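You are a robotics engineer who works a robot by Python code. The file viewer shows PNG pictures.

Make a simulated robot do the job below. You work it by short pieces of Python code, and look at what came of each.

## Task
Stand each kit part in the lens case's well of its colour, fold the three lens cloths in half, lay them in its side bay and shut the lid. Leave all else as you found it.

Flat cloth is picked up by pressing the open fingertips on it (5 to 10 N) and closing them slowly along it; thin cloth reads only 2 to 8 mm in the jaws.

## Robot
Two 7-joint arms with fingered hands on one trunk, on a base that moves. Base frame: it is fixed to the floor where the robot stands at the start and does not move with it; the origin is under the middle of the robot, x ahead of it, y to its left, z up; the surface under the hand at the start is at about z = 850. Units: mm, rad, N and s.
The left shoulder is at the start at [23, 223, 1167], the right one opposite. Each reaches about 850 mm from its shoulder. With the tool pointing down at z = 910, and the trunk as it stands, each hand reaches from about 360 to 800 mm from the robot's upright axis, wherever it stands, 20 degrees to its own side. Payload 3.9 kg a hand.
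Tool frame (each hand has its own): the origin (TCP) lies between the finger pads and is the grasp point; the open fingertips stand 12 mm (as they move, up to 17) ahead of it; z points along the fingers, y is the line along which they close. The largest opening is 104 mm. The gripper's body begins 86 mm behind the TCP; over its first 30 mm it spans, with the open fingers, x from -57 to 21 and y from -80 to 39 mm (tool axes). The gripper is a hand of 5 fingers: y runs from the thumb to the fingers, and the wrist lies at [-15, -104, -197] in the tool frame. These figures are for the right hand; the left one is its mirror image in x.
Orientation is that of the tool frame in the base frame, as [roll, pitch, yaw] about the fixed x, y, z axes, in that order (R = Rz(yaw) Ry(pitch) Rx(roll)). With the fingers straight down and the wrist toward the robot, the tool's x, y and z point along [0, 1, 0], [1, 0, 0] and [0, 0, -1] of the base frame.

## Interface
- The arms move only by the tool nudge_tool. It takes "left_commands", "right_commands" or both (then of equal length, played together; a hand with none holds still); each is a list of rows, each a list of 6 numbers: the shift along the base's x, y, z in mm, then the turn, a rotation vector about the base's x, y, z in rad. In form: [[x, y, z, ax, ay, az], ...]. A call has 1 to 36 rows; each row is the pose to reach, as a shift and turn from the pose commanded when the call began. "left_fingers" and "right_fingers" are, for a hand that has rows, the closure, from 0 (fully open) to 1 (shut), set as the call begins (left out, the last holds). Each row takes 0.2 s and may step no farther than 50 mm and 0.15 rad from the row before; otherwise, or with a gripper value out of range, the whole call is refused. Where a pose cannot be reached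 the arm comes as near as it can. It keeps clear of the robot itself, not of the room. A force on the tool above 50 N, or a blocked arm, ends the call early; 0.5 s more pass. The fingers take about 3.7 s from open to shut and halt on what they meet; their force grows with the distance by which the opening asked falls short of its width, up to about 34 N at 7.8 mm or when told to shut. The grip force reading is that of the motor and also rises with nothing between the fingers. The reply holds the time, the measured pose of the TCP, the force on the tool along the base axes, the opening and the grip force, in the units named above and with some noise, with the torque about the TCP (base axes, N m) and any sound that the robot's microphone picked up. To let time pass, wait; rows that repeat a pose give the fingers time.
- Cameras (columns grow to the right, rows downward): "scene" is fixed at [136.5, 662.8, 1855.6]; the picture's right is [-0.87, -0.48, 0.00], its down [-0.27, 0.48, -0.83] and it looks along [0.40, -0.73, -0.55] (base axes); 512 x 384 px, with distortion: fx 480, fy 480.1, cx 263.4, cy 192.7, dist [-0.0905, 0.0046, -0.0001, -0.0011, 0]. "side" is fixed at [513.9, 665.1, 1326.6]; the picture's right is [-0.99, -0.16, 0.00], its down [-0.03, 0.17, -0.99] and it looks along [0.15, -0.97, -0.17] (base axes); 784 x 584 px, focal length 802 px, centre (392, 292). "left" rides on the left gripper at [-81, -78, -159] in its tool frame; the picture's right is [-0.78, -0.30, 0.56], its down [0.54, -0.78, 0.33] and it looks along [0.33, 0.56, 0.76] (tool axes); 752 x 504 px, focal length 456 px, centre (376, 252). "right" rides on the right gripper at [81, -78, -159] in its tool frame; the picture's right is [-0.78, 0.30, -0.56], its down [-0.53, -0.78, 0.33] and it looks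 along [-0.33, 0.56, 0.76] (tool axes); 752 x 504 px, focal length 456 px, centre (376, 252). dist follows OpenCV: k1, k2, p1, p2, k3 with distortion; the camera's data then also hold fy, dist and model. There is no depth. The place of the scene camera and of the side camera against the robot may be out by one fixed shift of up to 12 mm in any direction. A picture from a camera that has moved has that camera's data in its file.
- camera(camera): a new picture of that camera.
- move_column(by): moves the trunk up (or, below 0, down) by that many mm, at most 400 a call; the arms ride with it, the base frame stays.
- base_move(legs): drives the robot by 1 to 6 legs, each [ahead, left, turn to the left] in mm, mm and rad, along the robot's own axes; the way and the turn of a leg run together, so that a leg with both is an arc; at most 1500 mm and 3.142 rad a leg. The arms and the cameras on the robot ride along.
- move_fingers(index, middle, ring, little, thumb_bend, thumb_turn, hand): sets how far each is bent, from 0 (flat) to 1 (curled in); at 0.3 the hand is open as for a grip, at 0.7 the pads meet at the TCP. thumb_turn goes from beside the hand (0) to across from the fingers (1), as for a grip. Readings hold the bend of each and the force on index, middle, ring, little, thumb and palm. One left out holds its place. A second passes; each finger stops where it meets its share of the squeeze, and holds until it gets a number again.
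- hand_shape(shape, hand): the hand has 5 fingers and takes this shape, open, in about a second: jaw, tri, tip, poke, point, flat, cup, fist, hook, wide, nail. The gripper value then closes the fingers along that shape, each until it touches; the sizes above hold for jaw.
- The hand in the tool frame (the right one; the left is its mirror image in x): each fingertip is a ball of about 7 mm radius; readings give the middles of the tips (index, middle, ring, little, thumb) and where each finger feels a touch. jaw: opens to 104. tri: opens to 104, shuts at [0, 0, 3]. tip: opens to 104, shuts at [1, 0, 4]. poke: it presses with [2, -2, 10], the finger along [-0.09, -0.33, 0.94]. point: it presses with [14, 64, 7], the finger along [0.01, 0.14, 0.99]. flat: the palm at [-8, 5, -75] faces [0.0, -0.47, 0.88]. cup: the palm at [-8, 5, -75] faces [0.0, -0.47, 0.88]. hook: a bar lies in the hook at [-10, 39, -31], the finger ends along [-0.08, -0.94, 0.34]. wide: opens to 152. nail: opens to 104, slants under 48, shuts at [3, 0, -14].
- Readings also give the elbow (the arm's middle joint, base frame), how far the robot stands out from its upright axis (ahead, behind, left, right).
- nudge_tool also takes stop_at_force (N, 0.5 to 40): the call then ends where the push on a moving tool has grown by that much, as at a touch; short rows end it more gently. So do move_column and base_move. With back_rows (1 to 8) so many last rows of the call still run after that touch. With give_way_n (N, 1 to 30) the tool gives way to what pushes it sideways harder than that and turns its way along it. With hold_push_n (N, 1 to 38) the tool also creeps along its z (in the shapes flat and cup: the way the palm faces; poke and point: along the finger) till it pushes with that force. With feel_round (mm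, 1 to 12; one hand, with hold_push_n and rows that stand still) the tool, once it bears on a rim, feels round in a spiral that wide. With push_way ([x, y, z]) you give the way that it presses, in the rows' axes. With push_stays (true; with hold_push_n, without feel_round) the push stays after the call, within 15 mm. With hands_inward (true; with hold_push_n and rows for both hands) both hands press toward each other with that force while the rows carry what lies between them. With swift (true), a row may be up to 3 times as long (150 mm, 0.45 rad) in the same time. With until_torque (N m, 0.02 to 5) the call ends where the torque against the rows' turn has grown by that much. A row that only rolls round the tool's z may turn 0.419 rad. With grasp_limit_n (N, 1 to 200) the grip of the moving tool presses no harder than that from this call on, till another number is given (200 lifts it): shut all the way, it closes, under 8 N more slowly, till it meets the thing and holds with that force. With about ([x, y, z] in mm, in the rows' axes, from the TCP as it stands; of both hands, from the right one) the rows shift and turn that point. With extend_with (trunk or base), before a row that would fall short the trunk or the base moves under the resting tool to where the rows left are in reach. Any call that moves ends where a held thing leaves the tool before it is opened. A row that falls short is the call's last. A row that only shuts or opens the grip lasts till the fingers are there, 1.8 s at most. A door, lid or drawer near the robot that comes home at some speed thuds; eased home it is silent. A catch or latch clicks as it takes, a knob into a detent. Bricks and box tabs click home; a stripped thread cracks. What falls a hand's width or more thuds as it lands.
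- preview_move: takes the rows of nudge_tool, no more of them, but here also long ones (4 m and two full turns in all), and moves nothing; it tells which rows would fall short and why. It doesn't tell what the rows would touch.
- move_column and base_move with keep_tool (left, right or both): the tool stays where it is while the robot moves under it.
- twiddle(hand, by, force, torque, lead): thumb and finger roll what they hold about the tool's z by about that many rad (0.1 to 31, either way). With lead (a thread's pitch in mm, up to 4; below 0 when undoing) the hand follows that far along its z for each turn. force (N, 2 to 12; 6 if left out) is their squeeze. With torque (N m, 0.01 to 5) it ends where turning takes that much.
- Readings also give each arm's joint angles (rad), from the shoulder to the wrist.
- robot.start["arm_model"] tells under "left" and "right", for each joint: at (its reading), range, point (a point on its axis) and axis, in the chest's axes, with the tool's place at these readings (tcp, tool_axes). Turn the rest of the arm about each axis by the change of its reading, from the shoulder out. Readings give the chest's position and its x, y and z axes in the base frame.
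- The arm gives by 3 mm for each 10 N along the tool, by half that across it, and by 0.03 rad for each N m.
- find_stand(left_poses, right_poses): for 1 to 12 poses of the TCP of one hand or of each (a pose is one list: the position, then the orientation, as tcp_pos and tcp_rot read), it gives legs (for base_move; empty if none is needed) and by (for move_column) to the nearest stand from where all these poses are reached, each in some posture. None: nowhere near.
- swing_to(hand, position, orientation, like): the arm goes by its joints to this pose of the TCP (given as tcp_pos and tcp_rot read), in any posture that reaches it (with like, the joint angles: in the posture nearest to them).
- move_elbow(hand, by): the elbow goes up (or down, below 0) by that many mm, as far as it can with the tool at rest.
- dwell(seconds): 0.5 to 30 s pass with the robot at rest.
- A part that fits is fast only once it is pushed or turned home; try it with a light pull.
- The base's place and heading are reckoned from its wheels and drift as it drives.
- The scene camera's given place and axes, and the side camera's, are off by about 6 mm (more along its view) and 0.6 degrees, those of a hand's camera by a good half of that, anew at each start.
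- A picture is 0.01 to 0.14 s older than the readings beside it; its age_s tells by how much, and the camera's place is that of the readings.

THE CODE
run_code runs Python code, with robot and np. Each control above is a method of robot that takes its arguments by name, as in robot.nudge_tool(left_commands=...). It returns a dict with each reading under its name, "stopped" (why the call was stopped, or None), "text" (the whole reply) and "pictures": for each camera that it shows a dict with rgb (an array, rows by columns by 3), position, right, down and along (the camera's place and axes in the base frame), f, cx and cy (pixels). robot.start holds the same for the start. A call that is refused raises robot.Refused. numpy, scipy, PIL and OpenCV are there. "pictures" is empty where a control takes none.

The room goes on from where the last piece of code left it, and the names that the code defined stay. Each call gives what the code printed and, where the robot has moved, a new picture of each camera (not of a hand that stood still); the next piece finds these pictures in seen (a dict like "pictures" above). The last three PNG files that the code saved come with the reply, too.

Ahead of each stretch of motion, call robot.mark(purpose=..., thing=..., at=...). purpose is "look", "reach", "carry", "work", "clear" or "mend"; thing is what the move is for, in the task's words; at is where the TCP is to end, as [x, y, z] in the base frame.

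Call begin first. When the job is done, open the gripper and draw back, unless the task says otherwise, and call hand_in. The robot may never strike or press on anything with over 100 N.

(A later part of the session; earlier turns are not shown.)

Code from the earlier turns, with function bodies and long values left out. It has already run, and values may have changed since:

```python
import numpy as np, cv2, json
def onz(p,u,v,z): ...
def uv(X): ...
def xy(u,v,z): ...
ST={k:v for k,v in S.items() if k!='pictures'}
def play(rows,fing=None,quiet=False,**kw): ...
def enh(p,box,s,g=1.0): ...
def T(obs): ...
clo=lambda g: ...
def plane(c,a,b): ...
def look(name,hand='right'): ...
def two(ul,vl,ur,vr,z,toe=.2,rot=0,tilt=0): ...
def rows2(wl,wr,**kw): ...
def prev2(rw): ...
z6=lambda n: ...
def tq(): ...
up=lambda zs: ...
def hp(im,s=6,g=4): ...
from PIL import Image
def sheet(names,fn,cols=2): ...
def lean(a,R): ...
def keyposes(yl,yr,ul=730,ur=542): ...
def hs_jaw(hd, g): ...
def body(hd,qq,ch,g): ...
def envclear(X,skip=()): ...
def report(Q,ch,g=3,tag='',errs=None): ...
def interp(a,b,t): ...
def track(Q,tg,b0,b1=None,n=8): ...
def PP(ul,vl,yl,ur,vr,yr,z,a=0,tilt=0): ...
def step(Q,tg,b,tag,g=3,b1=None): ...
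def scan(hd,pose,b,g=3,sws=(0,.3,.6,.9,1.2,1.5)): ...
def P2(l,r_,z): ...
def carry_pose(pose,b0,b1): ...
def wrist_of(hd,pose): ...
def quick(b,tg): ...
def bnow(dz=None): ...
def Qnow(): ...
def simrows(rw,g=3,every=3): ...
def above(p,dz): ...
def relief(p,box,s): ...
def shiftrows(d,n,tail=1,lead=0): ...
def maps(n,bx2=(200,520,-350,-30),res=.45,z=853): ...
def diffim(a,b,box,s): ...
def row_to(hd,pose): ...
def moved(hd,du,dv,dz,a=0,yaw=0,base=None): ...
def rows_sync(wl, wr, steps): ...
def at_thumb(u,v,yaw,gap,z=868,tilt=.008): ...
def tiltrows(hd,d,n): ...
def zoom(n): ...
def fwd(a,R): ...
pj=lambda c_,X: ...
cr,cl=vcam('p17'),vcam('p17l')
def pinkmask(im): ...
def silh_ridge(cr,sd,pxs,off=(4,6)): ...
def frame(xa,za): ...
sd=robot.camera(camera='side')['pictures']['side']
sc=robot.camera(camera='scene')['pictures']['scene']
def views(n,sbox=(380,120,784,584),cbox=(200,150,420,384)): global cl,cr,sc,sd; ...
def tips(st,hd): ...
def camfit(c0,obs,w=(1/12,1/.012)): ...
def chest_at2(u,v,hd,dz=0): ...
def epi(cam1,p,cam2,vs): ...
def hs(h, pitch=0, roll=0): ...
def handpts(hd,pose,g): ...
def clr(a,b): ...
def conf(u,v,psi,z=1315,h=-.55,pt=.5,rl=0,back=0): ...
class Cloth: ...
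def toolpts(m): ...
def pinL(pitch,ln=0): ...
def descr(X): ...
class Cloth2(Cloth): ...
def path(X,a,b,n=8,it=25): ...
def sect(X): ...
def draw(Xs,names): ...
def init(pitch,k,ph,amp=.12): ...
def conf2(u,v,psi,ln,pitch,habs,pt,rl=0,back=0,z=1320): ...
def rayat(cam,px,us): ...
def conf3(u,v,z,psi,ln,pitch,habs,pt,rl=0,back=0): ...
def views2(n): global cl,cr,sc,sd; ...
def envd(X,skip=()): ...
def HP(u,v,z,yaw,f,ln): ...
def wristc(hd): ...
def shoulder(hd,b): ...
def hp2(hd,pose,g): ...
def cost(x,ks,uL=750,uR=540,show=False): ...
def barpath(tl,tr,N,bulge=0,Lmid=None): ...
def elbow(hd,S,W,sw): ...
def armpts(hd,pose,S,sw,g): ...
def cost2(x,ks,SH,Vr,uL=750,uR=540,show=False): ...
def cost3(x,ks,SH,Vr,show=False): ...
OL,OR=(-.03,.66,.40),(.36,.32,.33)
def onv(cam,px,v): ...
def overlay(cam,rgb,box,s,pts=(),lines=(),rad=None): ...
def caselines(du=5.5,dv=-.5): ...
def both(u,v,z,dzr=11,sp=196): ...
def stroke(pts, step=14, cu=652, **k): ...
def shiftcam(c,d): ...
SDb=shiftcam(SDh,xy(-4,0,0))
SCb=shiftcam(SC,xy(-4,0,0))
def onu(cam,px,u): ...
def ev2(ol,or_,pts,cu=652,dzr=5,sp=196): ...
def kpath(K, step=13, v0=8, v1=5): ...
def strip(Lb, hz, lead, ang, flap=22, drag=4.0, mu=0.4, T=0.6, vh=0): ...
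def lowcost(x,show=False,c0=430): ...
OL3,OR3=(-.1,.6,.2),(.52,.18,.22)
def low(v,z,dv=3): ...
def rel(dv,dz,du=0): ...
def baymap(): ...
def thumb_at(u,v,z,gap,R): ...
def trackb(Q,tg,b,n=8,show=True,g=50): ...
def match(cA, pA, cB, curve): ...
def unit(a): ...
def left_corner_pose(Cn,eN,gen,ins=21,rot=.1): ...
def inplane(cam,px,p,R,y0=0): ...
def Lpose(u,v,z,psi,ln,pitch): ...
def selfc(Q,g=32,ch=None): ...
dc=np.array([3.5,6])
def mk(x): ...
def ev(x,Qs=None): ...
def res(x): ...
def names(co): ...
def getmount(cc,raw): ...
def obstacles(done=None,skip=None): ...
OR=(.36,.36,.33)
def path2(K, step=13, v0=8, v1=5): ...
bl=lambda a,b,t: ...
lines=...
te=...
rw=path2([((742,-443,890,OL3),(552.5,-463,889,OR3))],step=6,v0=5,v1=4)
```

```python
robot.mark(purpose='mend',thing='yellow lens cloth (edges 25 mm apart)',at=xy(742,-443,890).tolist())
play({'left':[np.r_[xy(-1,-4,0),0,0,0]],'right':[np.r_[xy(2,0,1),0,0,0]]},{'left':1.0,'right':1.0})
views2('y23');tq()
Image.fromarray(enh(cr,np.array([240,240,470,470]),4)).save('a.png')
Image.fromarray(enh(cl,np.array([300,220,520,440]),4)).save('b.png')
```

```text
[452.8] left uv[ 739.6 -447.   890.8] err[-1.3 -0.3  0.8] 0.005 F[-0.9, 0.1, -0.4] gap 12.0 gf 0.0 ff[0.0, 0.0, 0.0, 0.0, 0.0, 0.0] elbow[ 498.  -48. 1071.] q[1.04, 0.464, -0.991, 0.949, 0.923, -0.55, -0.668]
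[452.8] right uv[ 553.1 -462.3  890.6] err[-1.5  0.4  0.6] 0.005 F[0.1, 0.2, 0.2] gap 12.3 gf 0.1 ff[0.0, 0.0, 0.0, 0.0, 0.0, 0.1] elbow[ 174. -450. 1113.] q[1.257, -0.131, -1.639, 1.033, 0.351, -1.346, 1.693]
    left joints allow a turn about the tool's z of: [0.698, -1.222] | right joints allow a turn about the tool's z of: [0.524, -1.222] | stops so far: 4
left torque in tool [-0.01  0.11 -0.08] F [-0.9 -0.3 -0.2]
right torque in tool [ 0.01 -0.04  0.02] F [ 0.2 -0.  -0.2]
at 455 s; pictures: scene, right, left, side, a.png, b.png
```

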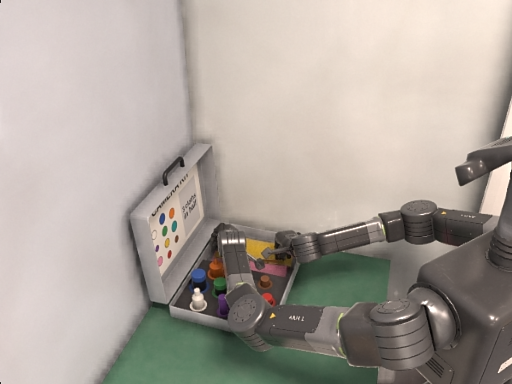

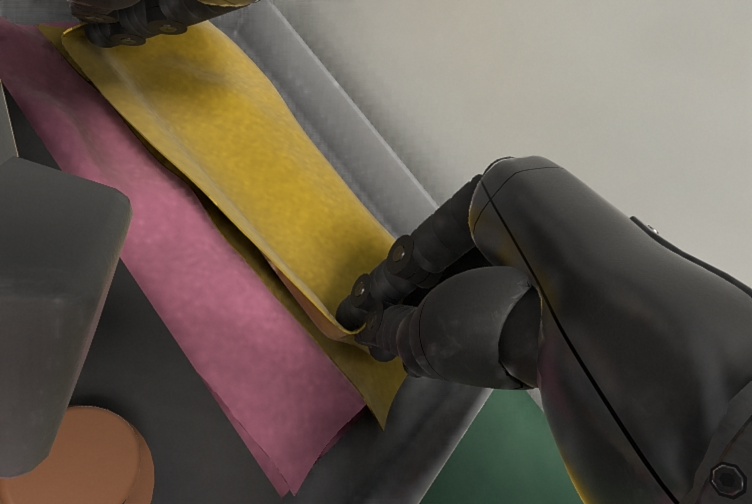

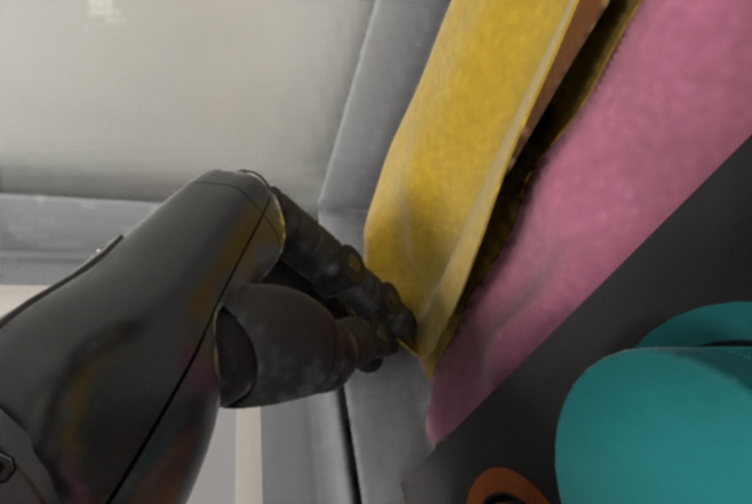

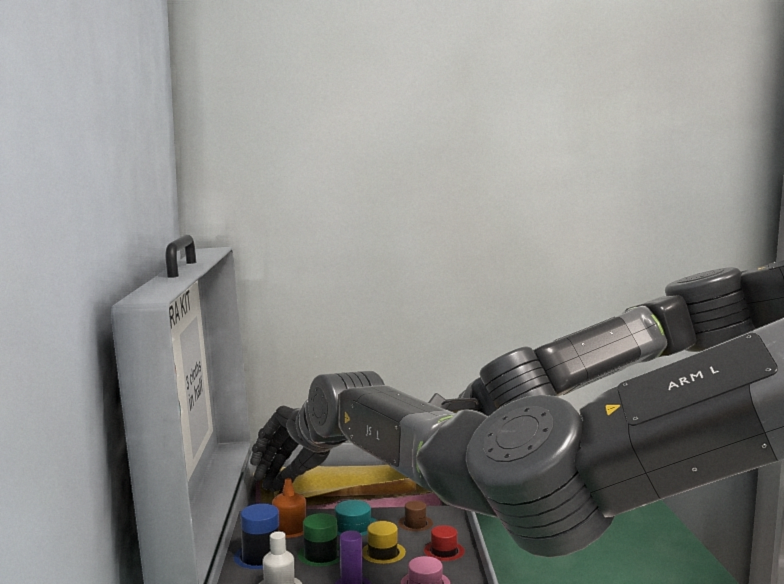

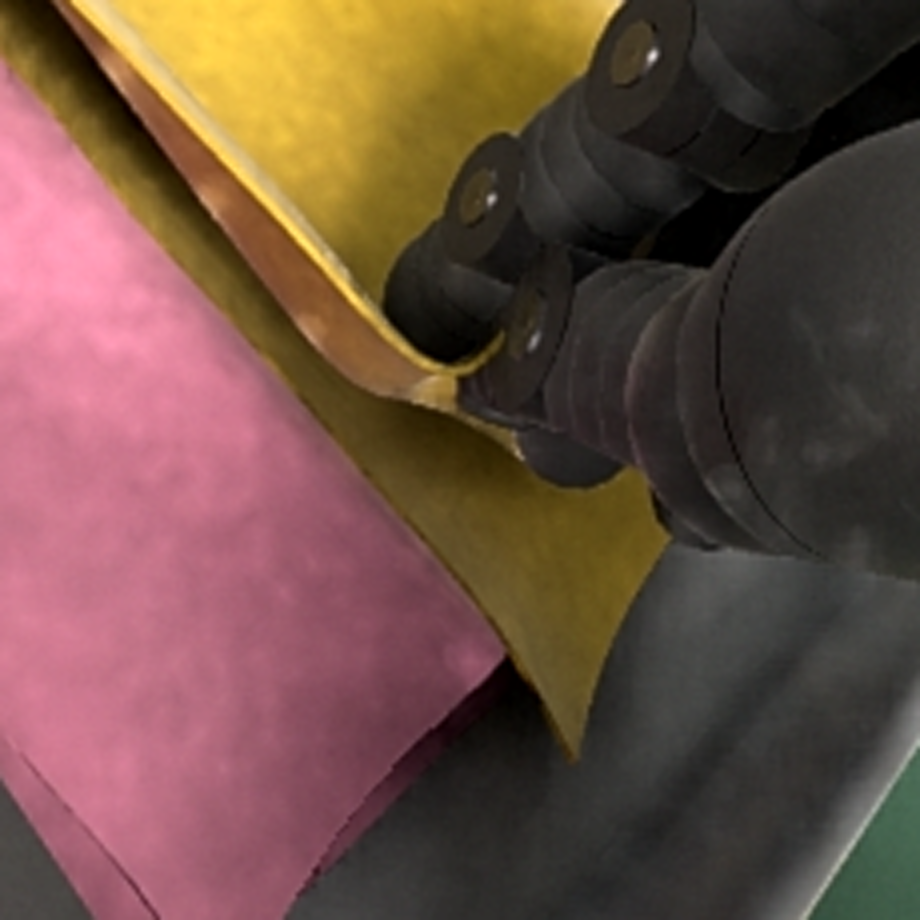

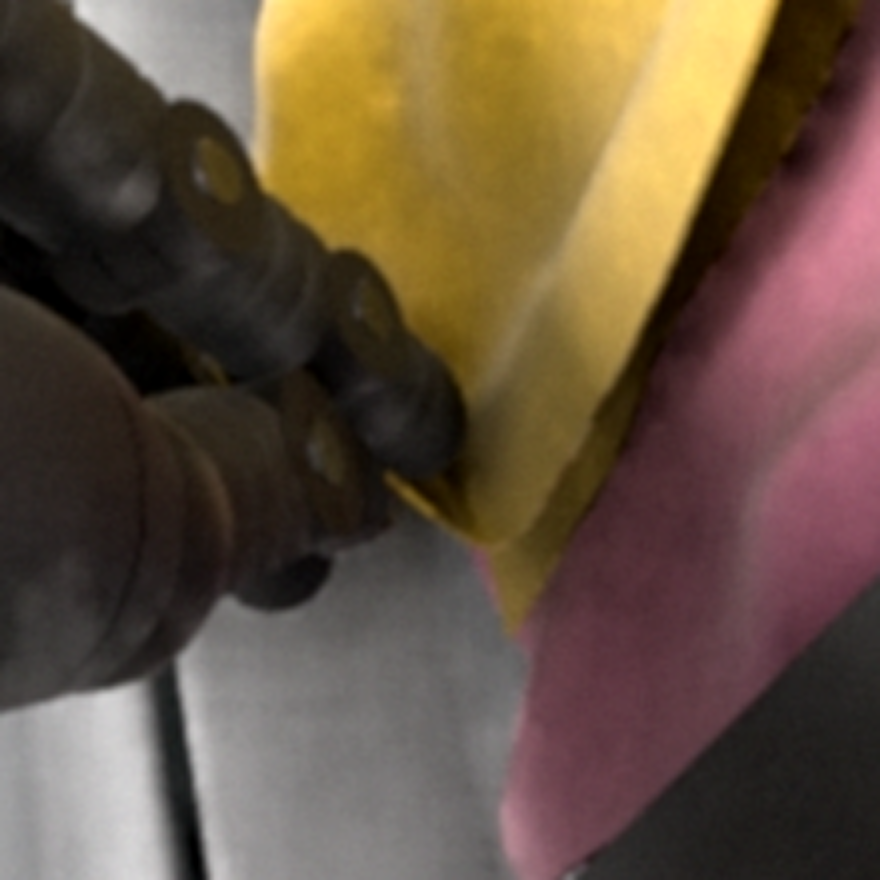

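```python
KY=[((742,-452,930,bl(OL3,OL,.3)),(555,-460,930,bl(OR3,OR,.3))),
    ((743,-452,1010,OL),(555,-454,1010,OR)),
    ((743,-440,1095,OL),(555,-440,1095,OR)),
    ((743,-412,1118,OL),(555,-412,1118,OR))]
rw=path2(KY,step=20);print(len(rw['left']));simrows(rw,3,50)
robot.mark(purpose='mend',thing='yellow lens cloth (re-lay)',at=xy(743,-412,1118).tolist())
play(rw)
views2('y24');tq()
Image.fromarray(enh(sd,np.array([220,280,500,540]),3.6)).save('a.png');Image.fromarray(enh(sc,np.array([200,155,320,300]),7)).save('b.png')
```

```text
14
row14 self 9 (35,36)
      l [ 1.16  0.68 -0.79  1.41  0.83 -0.8  -0.38] sw0.98 el [ 533.   11. 1120.] hand 36lidtop#12 arm 139lidtop#0 err 0
      r [ 1.56 -0.17 -1.44  1.3   0.39 -1.75  1.75] sw1.44 el [ 197. -451. 1211.] hand 149rwall#14 arm 72rwall#4 err 0
every row is in reach
left fingertips at the last pose, as now bent (base frame): [[811.0, -249.0, 1112.0], [824.0, -237.0, 1123.0], [834.0, -231.0, 1135.0], [835.0, -225.0, 1154.0], [816.0, -243.0, 1120.0]]
right fingertips at the last pose, as now bent (base frame): [[640.0, -282.0, 1117.0], [623.0, -290.0, 1113.0], [609.0, -300.0, 1112.0], [593.0, -307.0, 1121.0], [631.0, -286.0, 1118.0]]
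[458.0] left uv[ 740.8 -411.1 1119.6] err[-2.3  0.5  1.6] 0.001 F[-3.2, -0.3, -0.5] gap 0.0 gf 34.6 ff[0.0, 0.1, 0.1, 0.1, 0.1, 0.0] elbow[ 529.   12. 1122.] q[1.152, 0.684, -0.785, 1.419, 0.829, -0.806, -0.37]
[458.0] right uv[ 554.2 -411.8 1118.3] err[-0.9  0.   0.3] 0.004 F[2.3, -0.1, 0.1] gap 0.0 gf 34.3 ff[0.1, 0.0, 0.0, 0.1, 0.1, 0.0] elbow[ 192. -453. 1233.] q[1.623, -0.162, -1.525, 1.309, 0.494, -1.719, 1.817]
    left joints allow a turn about the tool's z of: [1.571, -1.047] | right joints allow a turn about the tool's z of: [0.524, -2.793] | stops so far: 4
left torque in tool [-0.03  0.08 -0.05] F [-2.7 -0.5 -1.7]
right torque in tool [ 0.06  0.01 -0.03] F [1.7 1.3 0.9]
at 459 s; pictures: scene, right, left, side, a.png, b.png
```

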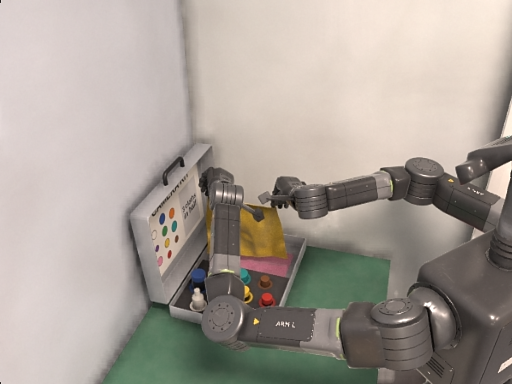

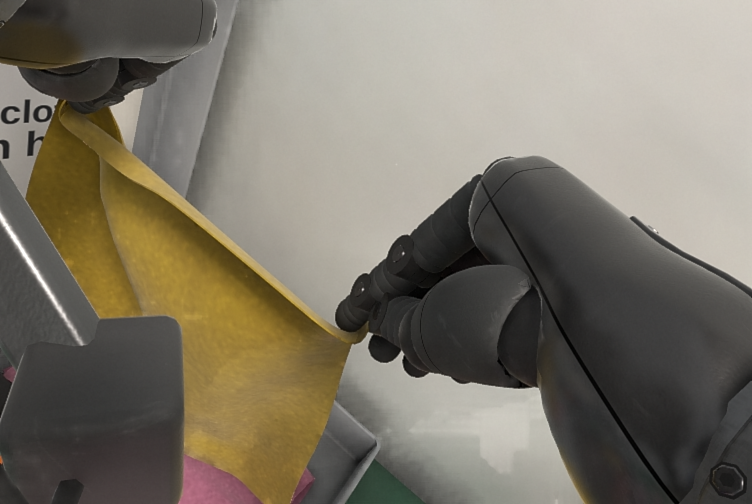

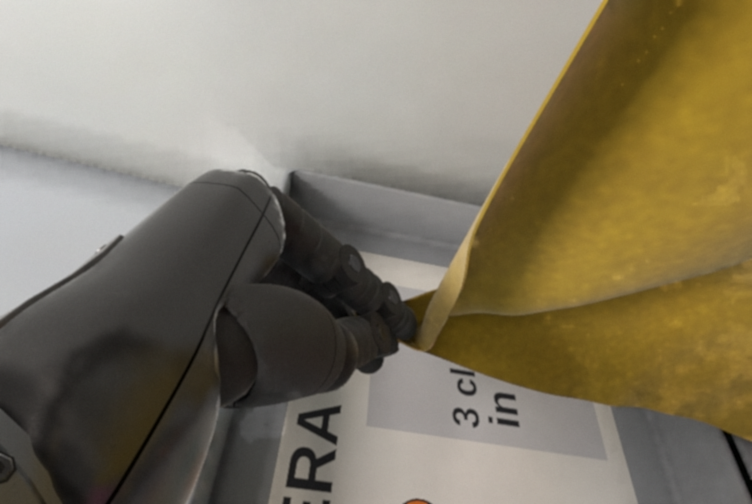

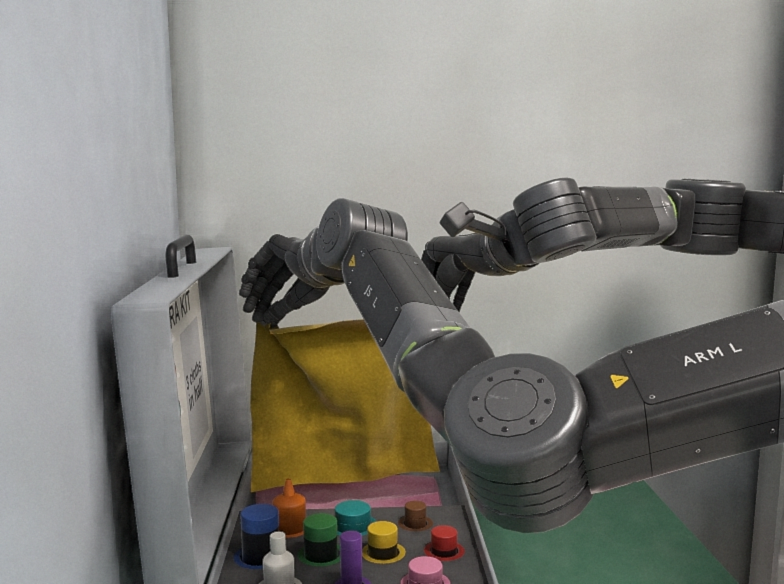

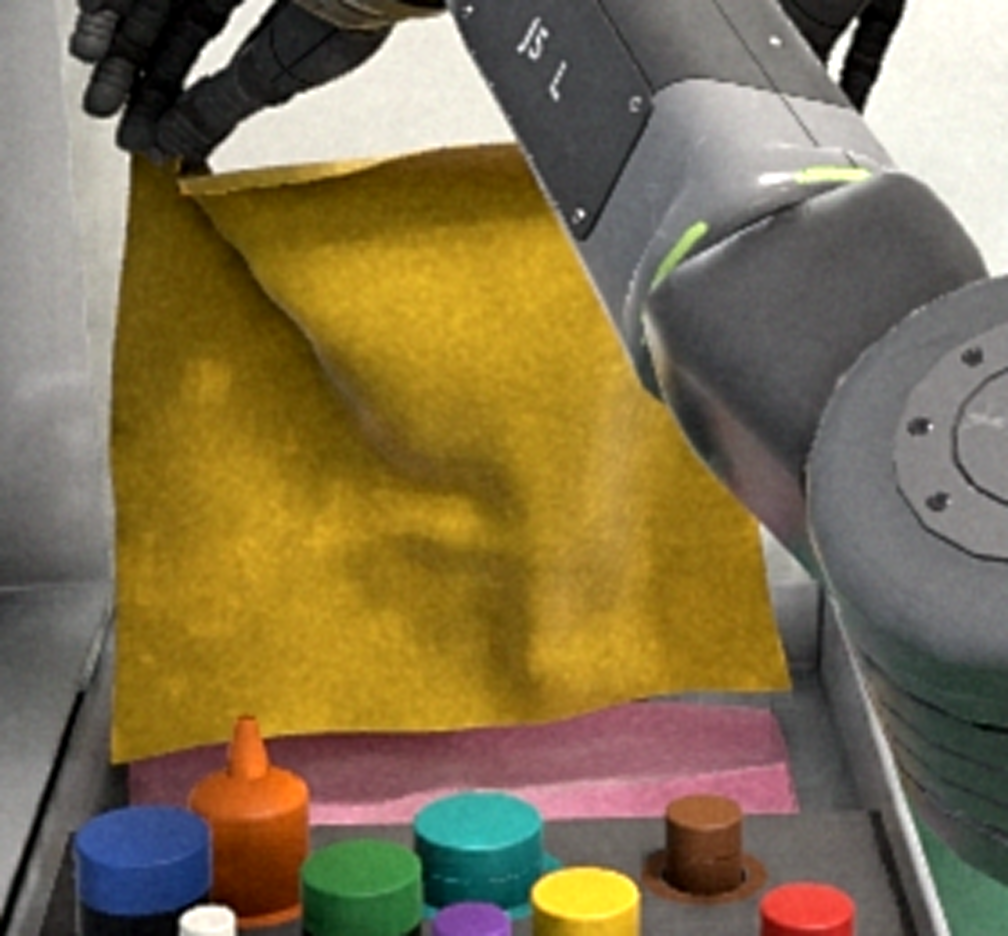

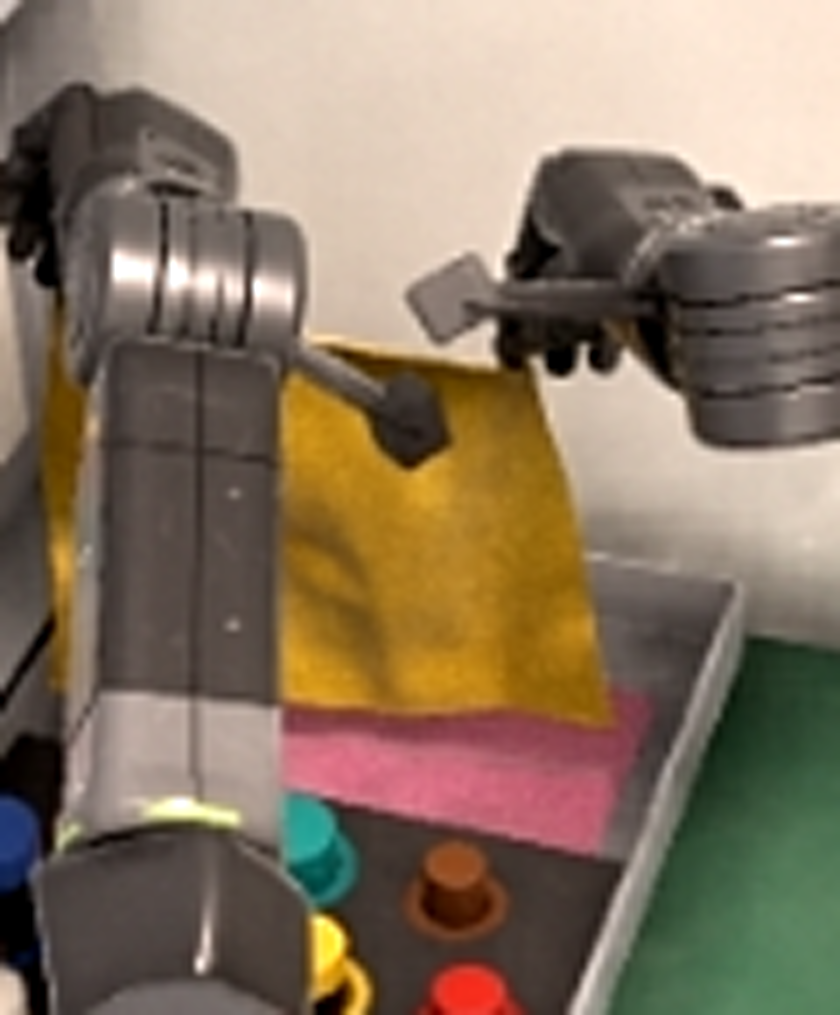

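```python
print('far',T([(SDb,220+112/3.6-.5,280+763/3.6-.5),(SCb,200+50/7-.5,155+690/7-.5)]))
print('near',T([(SDb,220+790/3.6-.5,280+690/3.6-.5),(SCb,200+614/7-.5,155+727/7-.5)]))
sb=[(251,491.5),(275,486),(300,484),(335,482),(365,481),(390,474),(410,472),(439,471)]
for px in [(241,256),(249,256),(256,256.7),(263,257),(270,255.8),(278,256.5)]: print(px,match(SCb,px,SDb,sb))
```

```text
far (array([ 770.3, -397.8,  905.3]), [2.1, 2.1])
near (array([ 531.2, -447.2,  903.2]), [1.0, 1.0])
(241, 256) (array([ 624.3, -303. , 1009.6]), np.float64(43.9))
(249, 256) (array([ 604. , -310. , 1008.9]), np.float64(41.9))
(256, 256.7) (array([ 585.7, -314.6, 1007.1]), np.float64(40.6))
(263, 257) (array([ 567.6, -319.8, 1006.2]), np.float64(41.1))
(270, 255.8) (array([ 550.2, -327.2, 1008.5]), np.float64(45.2))
(278, 256.5) (array([ 529.2, -332. , 1007.2]), np.float64(47.7))
at 459 s; pictures: none, as the robot has not moved
```

```python
scb=[(206.6,253),(241,255.7),(249,256),(256,256.7),(263,257),(270,255.6),(278,256.3),(287.2,258.4)]
for px in [(251,491.5),(275,486),(300,484),(335,482),(350,481.5),(365,481),(378,478),(390,474),(410,472),(425,471.5),(439,471)]: print(px,match(SDb,px,SCb,scb))
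sb=[(251,491.5),(275,486),(300,484),(335,482),(350,481.5),(365,481),(378,478),(390,474),(410,472),(425,471.5),(439,471)]
for px in [(186,456),(210,464),(235,479),(262,502)]: print(px,match(cr,np.array(px)+dc,SDb,sb))
sd1=sd;views2('y25')
Image.fromarray(enh(sd,np.array([230,420,470,530]),4.5)).save('a.png')
```

```text
(251, 491.5) (array([ 769.5, -406.9,  899.7]), np.float64(0.0))
(275, 486) (array([ 739.2, -402.1,  908.2]), np.float64(0.0))
(300, 484) (array([ 708.9, -409. ,  906.9]), np.float64(0.0))
(335, 482) (array([ 665.6, -421.6,  902.7]), np.float64(0.0))
(350, 481.5) (array([ 646.7, -430.5,  898.9]), np.float64(0.0))
(365, 481) (array([ 627.4, -435.9,  896.6]), np.float64(0.0))
(378, 478) (array([ 610.6, -435.1,  900.6]), np.float64(0.0))
(390, 474) (array([ 595. , -437.2,  904.7]), np.float64(0.0))
(410, 472) (array([ 568.1, -451.2,  900.7]), np.float64(0.0))
(425, 471.5) (array([ 548.3, -451.6,  900.7]), np.float64(0.0))
(439, 471) (array([ 530.5, -446.4,  903.1]), np.float64(0.6))
(186, 456) (array([ 607.6, -440.2,  899.2]), np.float64(0.0))
(210, 464) (array([ 590.8, -447.1,  900.7]), np.float64(0.0))
(235, 479) (array([ 569.9, -451.7,  900.4]), np.float64(0.1))
(262, 502) (array([ 544.2, -453.4,  899.8]), np.float64(0.1))
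at 459 s; pictures: a.png
```

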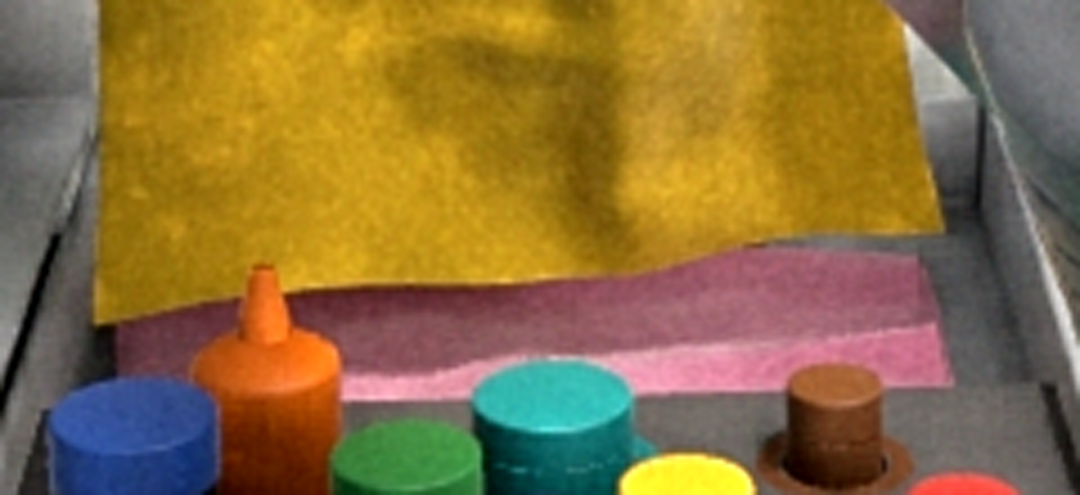

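```python
OLa=(.03,.66,.40);ORa=(.42,.36,.33)
KY=[((740,-414,1100,OLa),(556,-379,1099,ORa)),
    ((740,-417,1086,OLa),(556,-381,1085,ORa)),
    ((741,-440,1065,OLa),(556,-409,1064,ORa)),
    ((742,-497,1020,OL),(555.5,-478,1020,OR)),
    ((742,-533,985,OL),(555,-524,985,OR)),
    ((742,-532,972,OL),(555,-527,972,OR))]
rw=path2(KY,step=lambda s_:np.where(s_<60,8,14));print(len(rw['left']));simrows(rw,3,4)
```

```text
22
row2 self 9 (35,36)
      l [ 1.13  0.67 -0.78  1.41  0.79 -0.79 -0.34] sw0.97 el [ 531.   12. 1114.] hand 41lidtop#12 arm 142lidtop#0 err 0
      r [ 1.61 -0.18 -1.54  1.31  0.49 -1.72  1.82] sw1.57 el [ 198. -446. 1228.] hand 162rwall#14 arm 76cab#6 err 0
row6 self 0 (38,36)
      l [ 1.08  0.66 -0.77  1.42  0.72 -0.76 -0.27] sw0.97 el [ 526.   12. 1101.] hand 51lidtop#13 arm 146lidtop#0 err 0
      r [ 1.58 -0.21 -1.57  1.32  0.47 -1.71  1.84] sw1.57 el [ 203. -439. 1219.] hand 177brown#16 arm 81cab#6 err 0
row10 self -1 (38,36)
      l [ 1.07  0.58 -0.79  1.32  0.67 -0.69 -0.27] sw0.95 el [ 519.  -12. 1092.] hand 64lidtop#14 arm 148lidtop#0 err 0
      r [ 1.54 -0.15 -1.61  1.33  0.43 -1.65  1.85] sw1.57 el [ 193. -456. 1204.] hand 149rwall#14 arm 67rwall#4 err 0
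row14 self -1 (38,36)
      l [ 1.1   0.48 -0.84  1.15  0.68 -0.6  -0.35] sw0.94 el [ 510.  -47. 1091.] hand 69lidback#12 arm 146purple#1 err 0
      r [ 1.49 -0.08 -1.64  1.29  0.4  -1.56  1.88] sw1.57 el [ 179. -474. 1189.] hand 104rwall#14 arm 49rwall#4 err 0
row18 self -1 (38,36)
      l [ 1.13  0.36 -0.89  0.93  0.7  -0.49 -0.43] sw0.93 el [ 497.  -86. 1093.] hand 47lidright#8 arm 132purple#1 err 0
      r [ 1.45 -0.02 -1.67  1.23  0.36 -1.45  1.89] sw1.58 el [ 167. -487. 1174.] hand 61rwall#14 arm 36rwall#4 err 0
row22 self 0 (38,36)
      l [ 1.14  0.28 -0.91  0.77  0.74 -0.39 -0.5 ] sw0.93 el [ 484. -108. 1091.] hand 31lidright#8 arm 121purple#1 err 0
      r [ 1.41  0.   -1.7   1.17  0.33 -1.36  1.9 ] sw1.59 el [ 160. -492. 1159.] hand 34rwall#14 arm 31rwall#4 err 0
every row is in reach
left fingertips at the last pose, as now bent (base frame): [[836.0, -366.0, 966.0], [849.0, -353.0, 976.0], [859.0, -349.0, 989.0], [860.0, -343.0, 1008.0], [841.0, -361.0, 974.0]]
right fingertips at the last pose, as now bent (base frame): [[665.0, -394.0, 971.0], [647.0, -401.0, 967.0], [634.0, -412.0, 966.0], [618.0, -419.0, 975.0], [658.0, -402.0, 976.0]]
at 459 s; pictures: scene, side
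```

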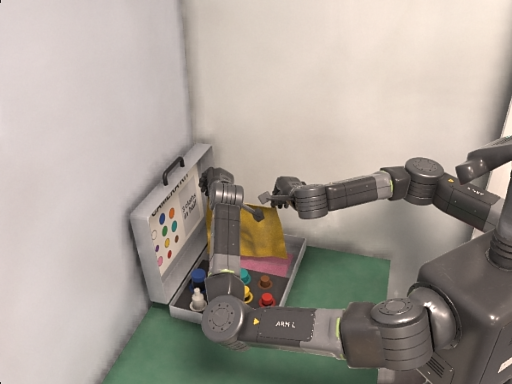

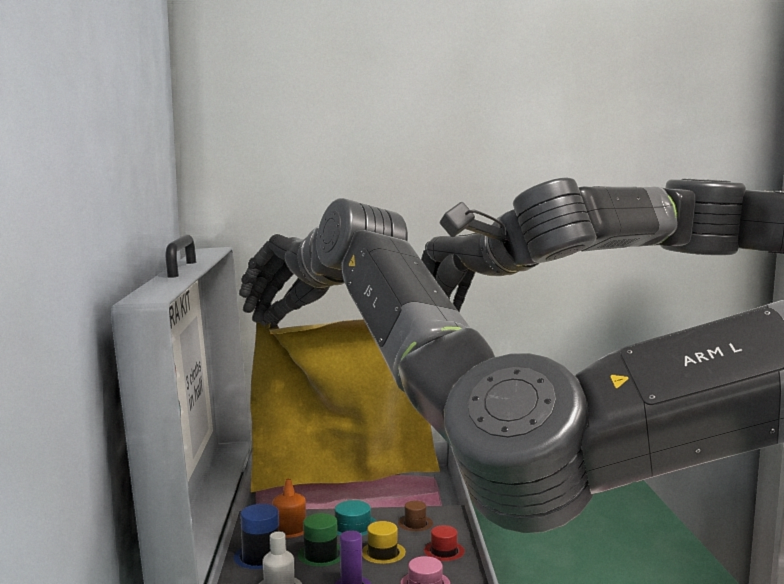

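```python
OLa=(-.14,.66,.40);ORa=(.36,.38,.33)
rw=path2([((740,-415,1104,OLa),(556,-380,1103,ORa))],step=9);print(len(rw['left']))
robot.mark(purpose='mend',thing='yellow lens cloth (re-lay)',at=xy(740,-415,1104).tolist())
play(rw)
views2('y26')
Image.fromarray(enh(sd,np.array([230,420,470,530]),4.5)).save('a.png');Image.fromarray(enh(sc,np.array([200,225,310,290]),10)).save('b.png')
```

```text
5
[460.8] left uv[ 737.6 -414.3 1105.2] err[-2.4  0.1  1.2] 0.005 F[-3.9, 0.4, -0.3] gap 0.0 gf 34.5 ff[0.1, 0.0, 0.0, 0.0, 0.1, 0.0] elbow[ 531.   10. 1126.] q[1.168, 0.686, -0.824, 1.382, 0.939, -0.799, -0.527]
[460.8] right uv[ 555.3 -379.8 1103.5] err[-0.7  0.1  0.5] 0.005 F[3.2, -0.7, 0.1] gap 0.0 gf 33.9 ff[0.1, 0.0, 0.0, 0.0, 0.1, 0.0] elbow[ 201. -436. 1222.] q[1.588, -0.223, -1.539, 1.311, 0.459, -1.758, 1.876]
    left joints allow a turn about the tool's z of: [1.571, -0.873] | right joints allow a turn about the tool's z of: [0.524, -2.967] | stops so far: 4
at 462 s; pictures: scene, right, left, side, a.png, b.png
```

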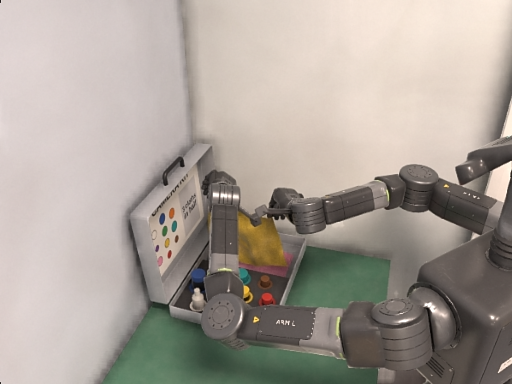

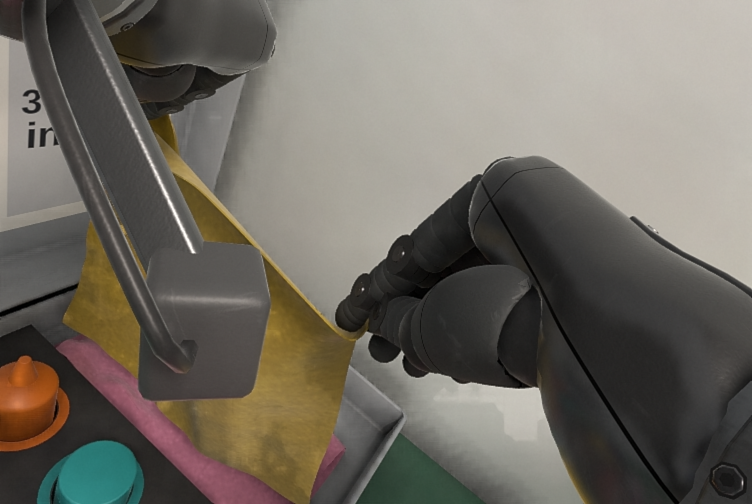

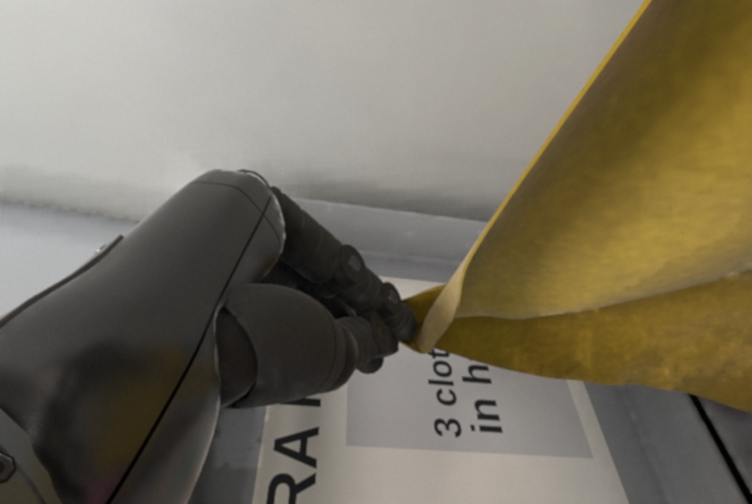

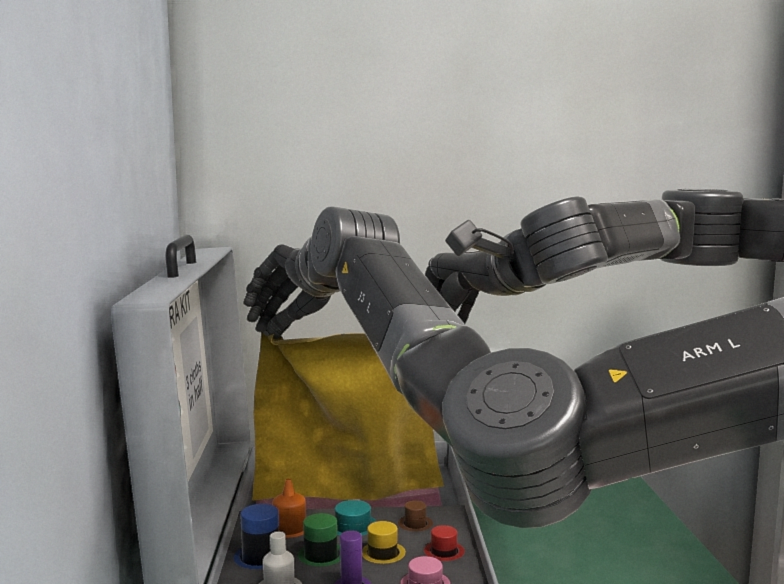

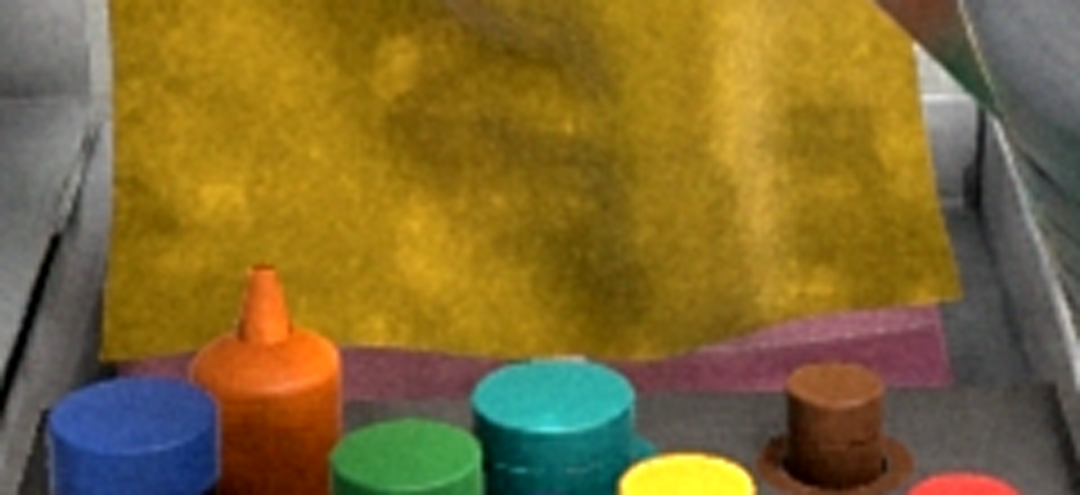

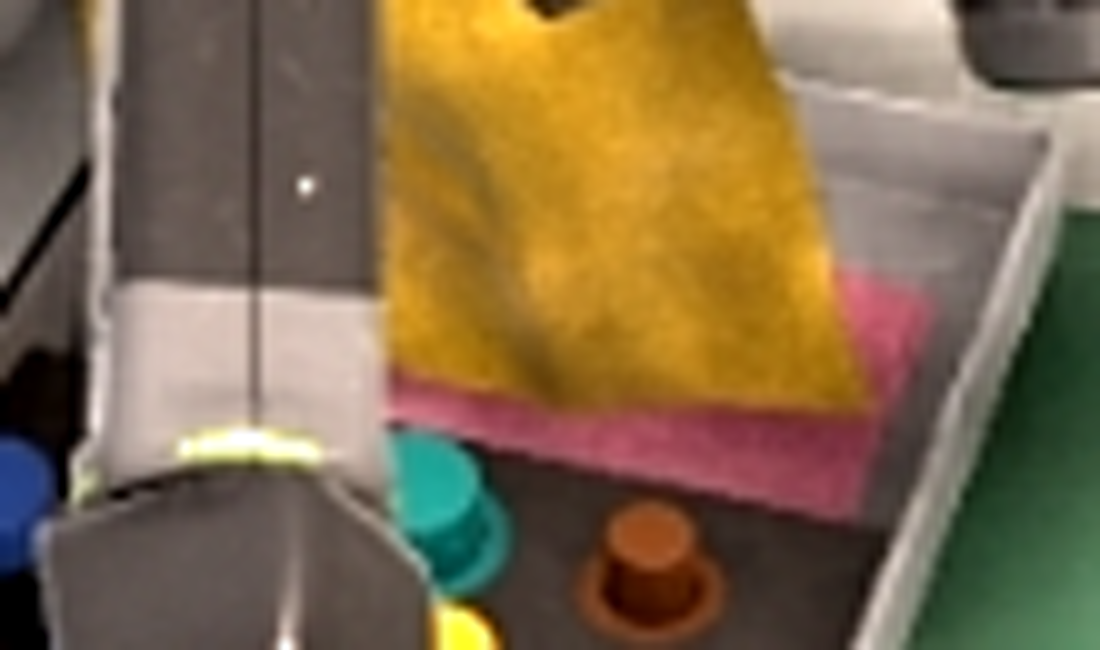

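```python
sb=[(230+x/4.5-.5,420+y/4.5-.5) for x,y in [(100,360),(180,354),(260,350),(340,347),(410,349),(490,357),(560,356),(620,360),(690,353),(770,324),(850,306),(960,298)]]
for px in [(62,320),(100,345),(135,372),(160,408),(190,445),(215,460),(250,474),(280,492),(298,503)]: print(px,match(cr,np.array(px)+dc,SDb,sb))
print(T([(SDb,*sb[-1]),(SCb,200+87.2-.5,225+41.3-.5)]))
```

```text
(62, 320) (array([ 765.8, -419.8,  883.5]), np.float64(0.1))
(100, 345) (array([ 730. , -426.8,  881.5]), np.float64(0.0))
(135, 372) (array([ 694.3, -431.2,  879. ]), np.float64(0.1))
(160, 408) (array([ 656.9, -423.5,  879. ]), np.float64(0.1))
(190, 445) (array([ 618.7, -417.7,  880. ]), np.float64(0.1))
(215, 460) (array([ 596.7, -420.6,  882.6]), np.float64(0.1))
(250, 474) (array([ 569.8, -428.1,  887.1]), np.float64(0.1))
(280, 492) (array([ 544.1, -432.9,  887.7]), np.float64(0.0))
(298, 503) (array([ 528.6, -436.6,  886.6]), np.float64(0.1))
(array([ 527.9, -428.5,  890.8]), [0.5, 0.5])
at 462 s; pictures: none, as the robot has not moved
```

```python
KY=[((739,-404,1099,OLa),(556,-367,1096,ORa)),
    ((739,-404,1088,OLa),(556,-367,1084,ORa)),
    ((740,-428,1066,OLa),(556,-396,1063,ORa)),
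    ((741,-490,1020,bl(OLa,OL,.7)),(555.5,-470,1018,bl(ORa,OR,.7))),
    ((741,-529,985,OL),(555,-519,984,OR)),
    ((741,-530,972,OL),(555,-525,972,OR))]
rw=path2(KY,step=lambda s_:np.where(s_<30,6,14),v0=5);print(len(rw['left']))
pv=robot.preview_move(**{hd+'_commands':rw[hd].tolist() for hd in rw})['text'];print(pv[:60])
if 'every row is in reach' in pv:
    robot.mark(purpose='work',thing='yellow lens cloth',at=xy(741,-530,972).tolist())
    play(rw)
    views2('y27');baymap()
    Image.fromarray(enh(sd,np.array([220,370,480,540]),4)).save('a.png');Image.fromarray(enh(sc,np.array([200,195,320,300]),8)).save('b.png')
```

```text
20
every row is in reach
left fingertips at the last pose, as n
[466.1] left uv[ 739.6 -529.9  973.4] err[-1.4 -0.2  1.4] 0.004 F[-3.1, -0.2, -0.2] gap 0.0 gf 34.1 ff[0.0, 0.1, 0.0, 0.0, 0.0, 0.0] elbow[ 482. -104. 1085.] q[1.114, 0.291, -0.864, 0.827, 0.703, -0.429, -0.492]
[466.1] right uv[ 553.7 -524.5  972.6] err[-1.4  0.2  0.6] 0.004 F[2.4, -0.3, 0.3] gap 0.0 gf 33.9 ff[0.0, 0.0, 0.1, 0.0, 0.0, 0.0] elbow[ 154. -493. 1146.] q[1.37, 0.005, -1.632, 1.19, 0.272, -1.396, 1.862]
    left joints allow a turn about the tool's z of: [0.524, -1.047] | right joints allow a turn about the tool's z of: [0.873, -1.571] | stops so far: 4
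at 466 s; pictures: scene, right, left, side, m1.png, a.png, b.png
```

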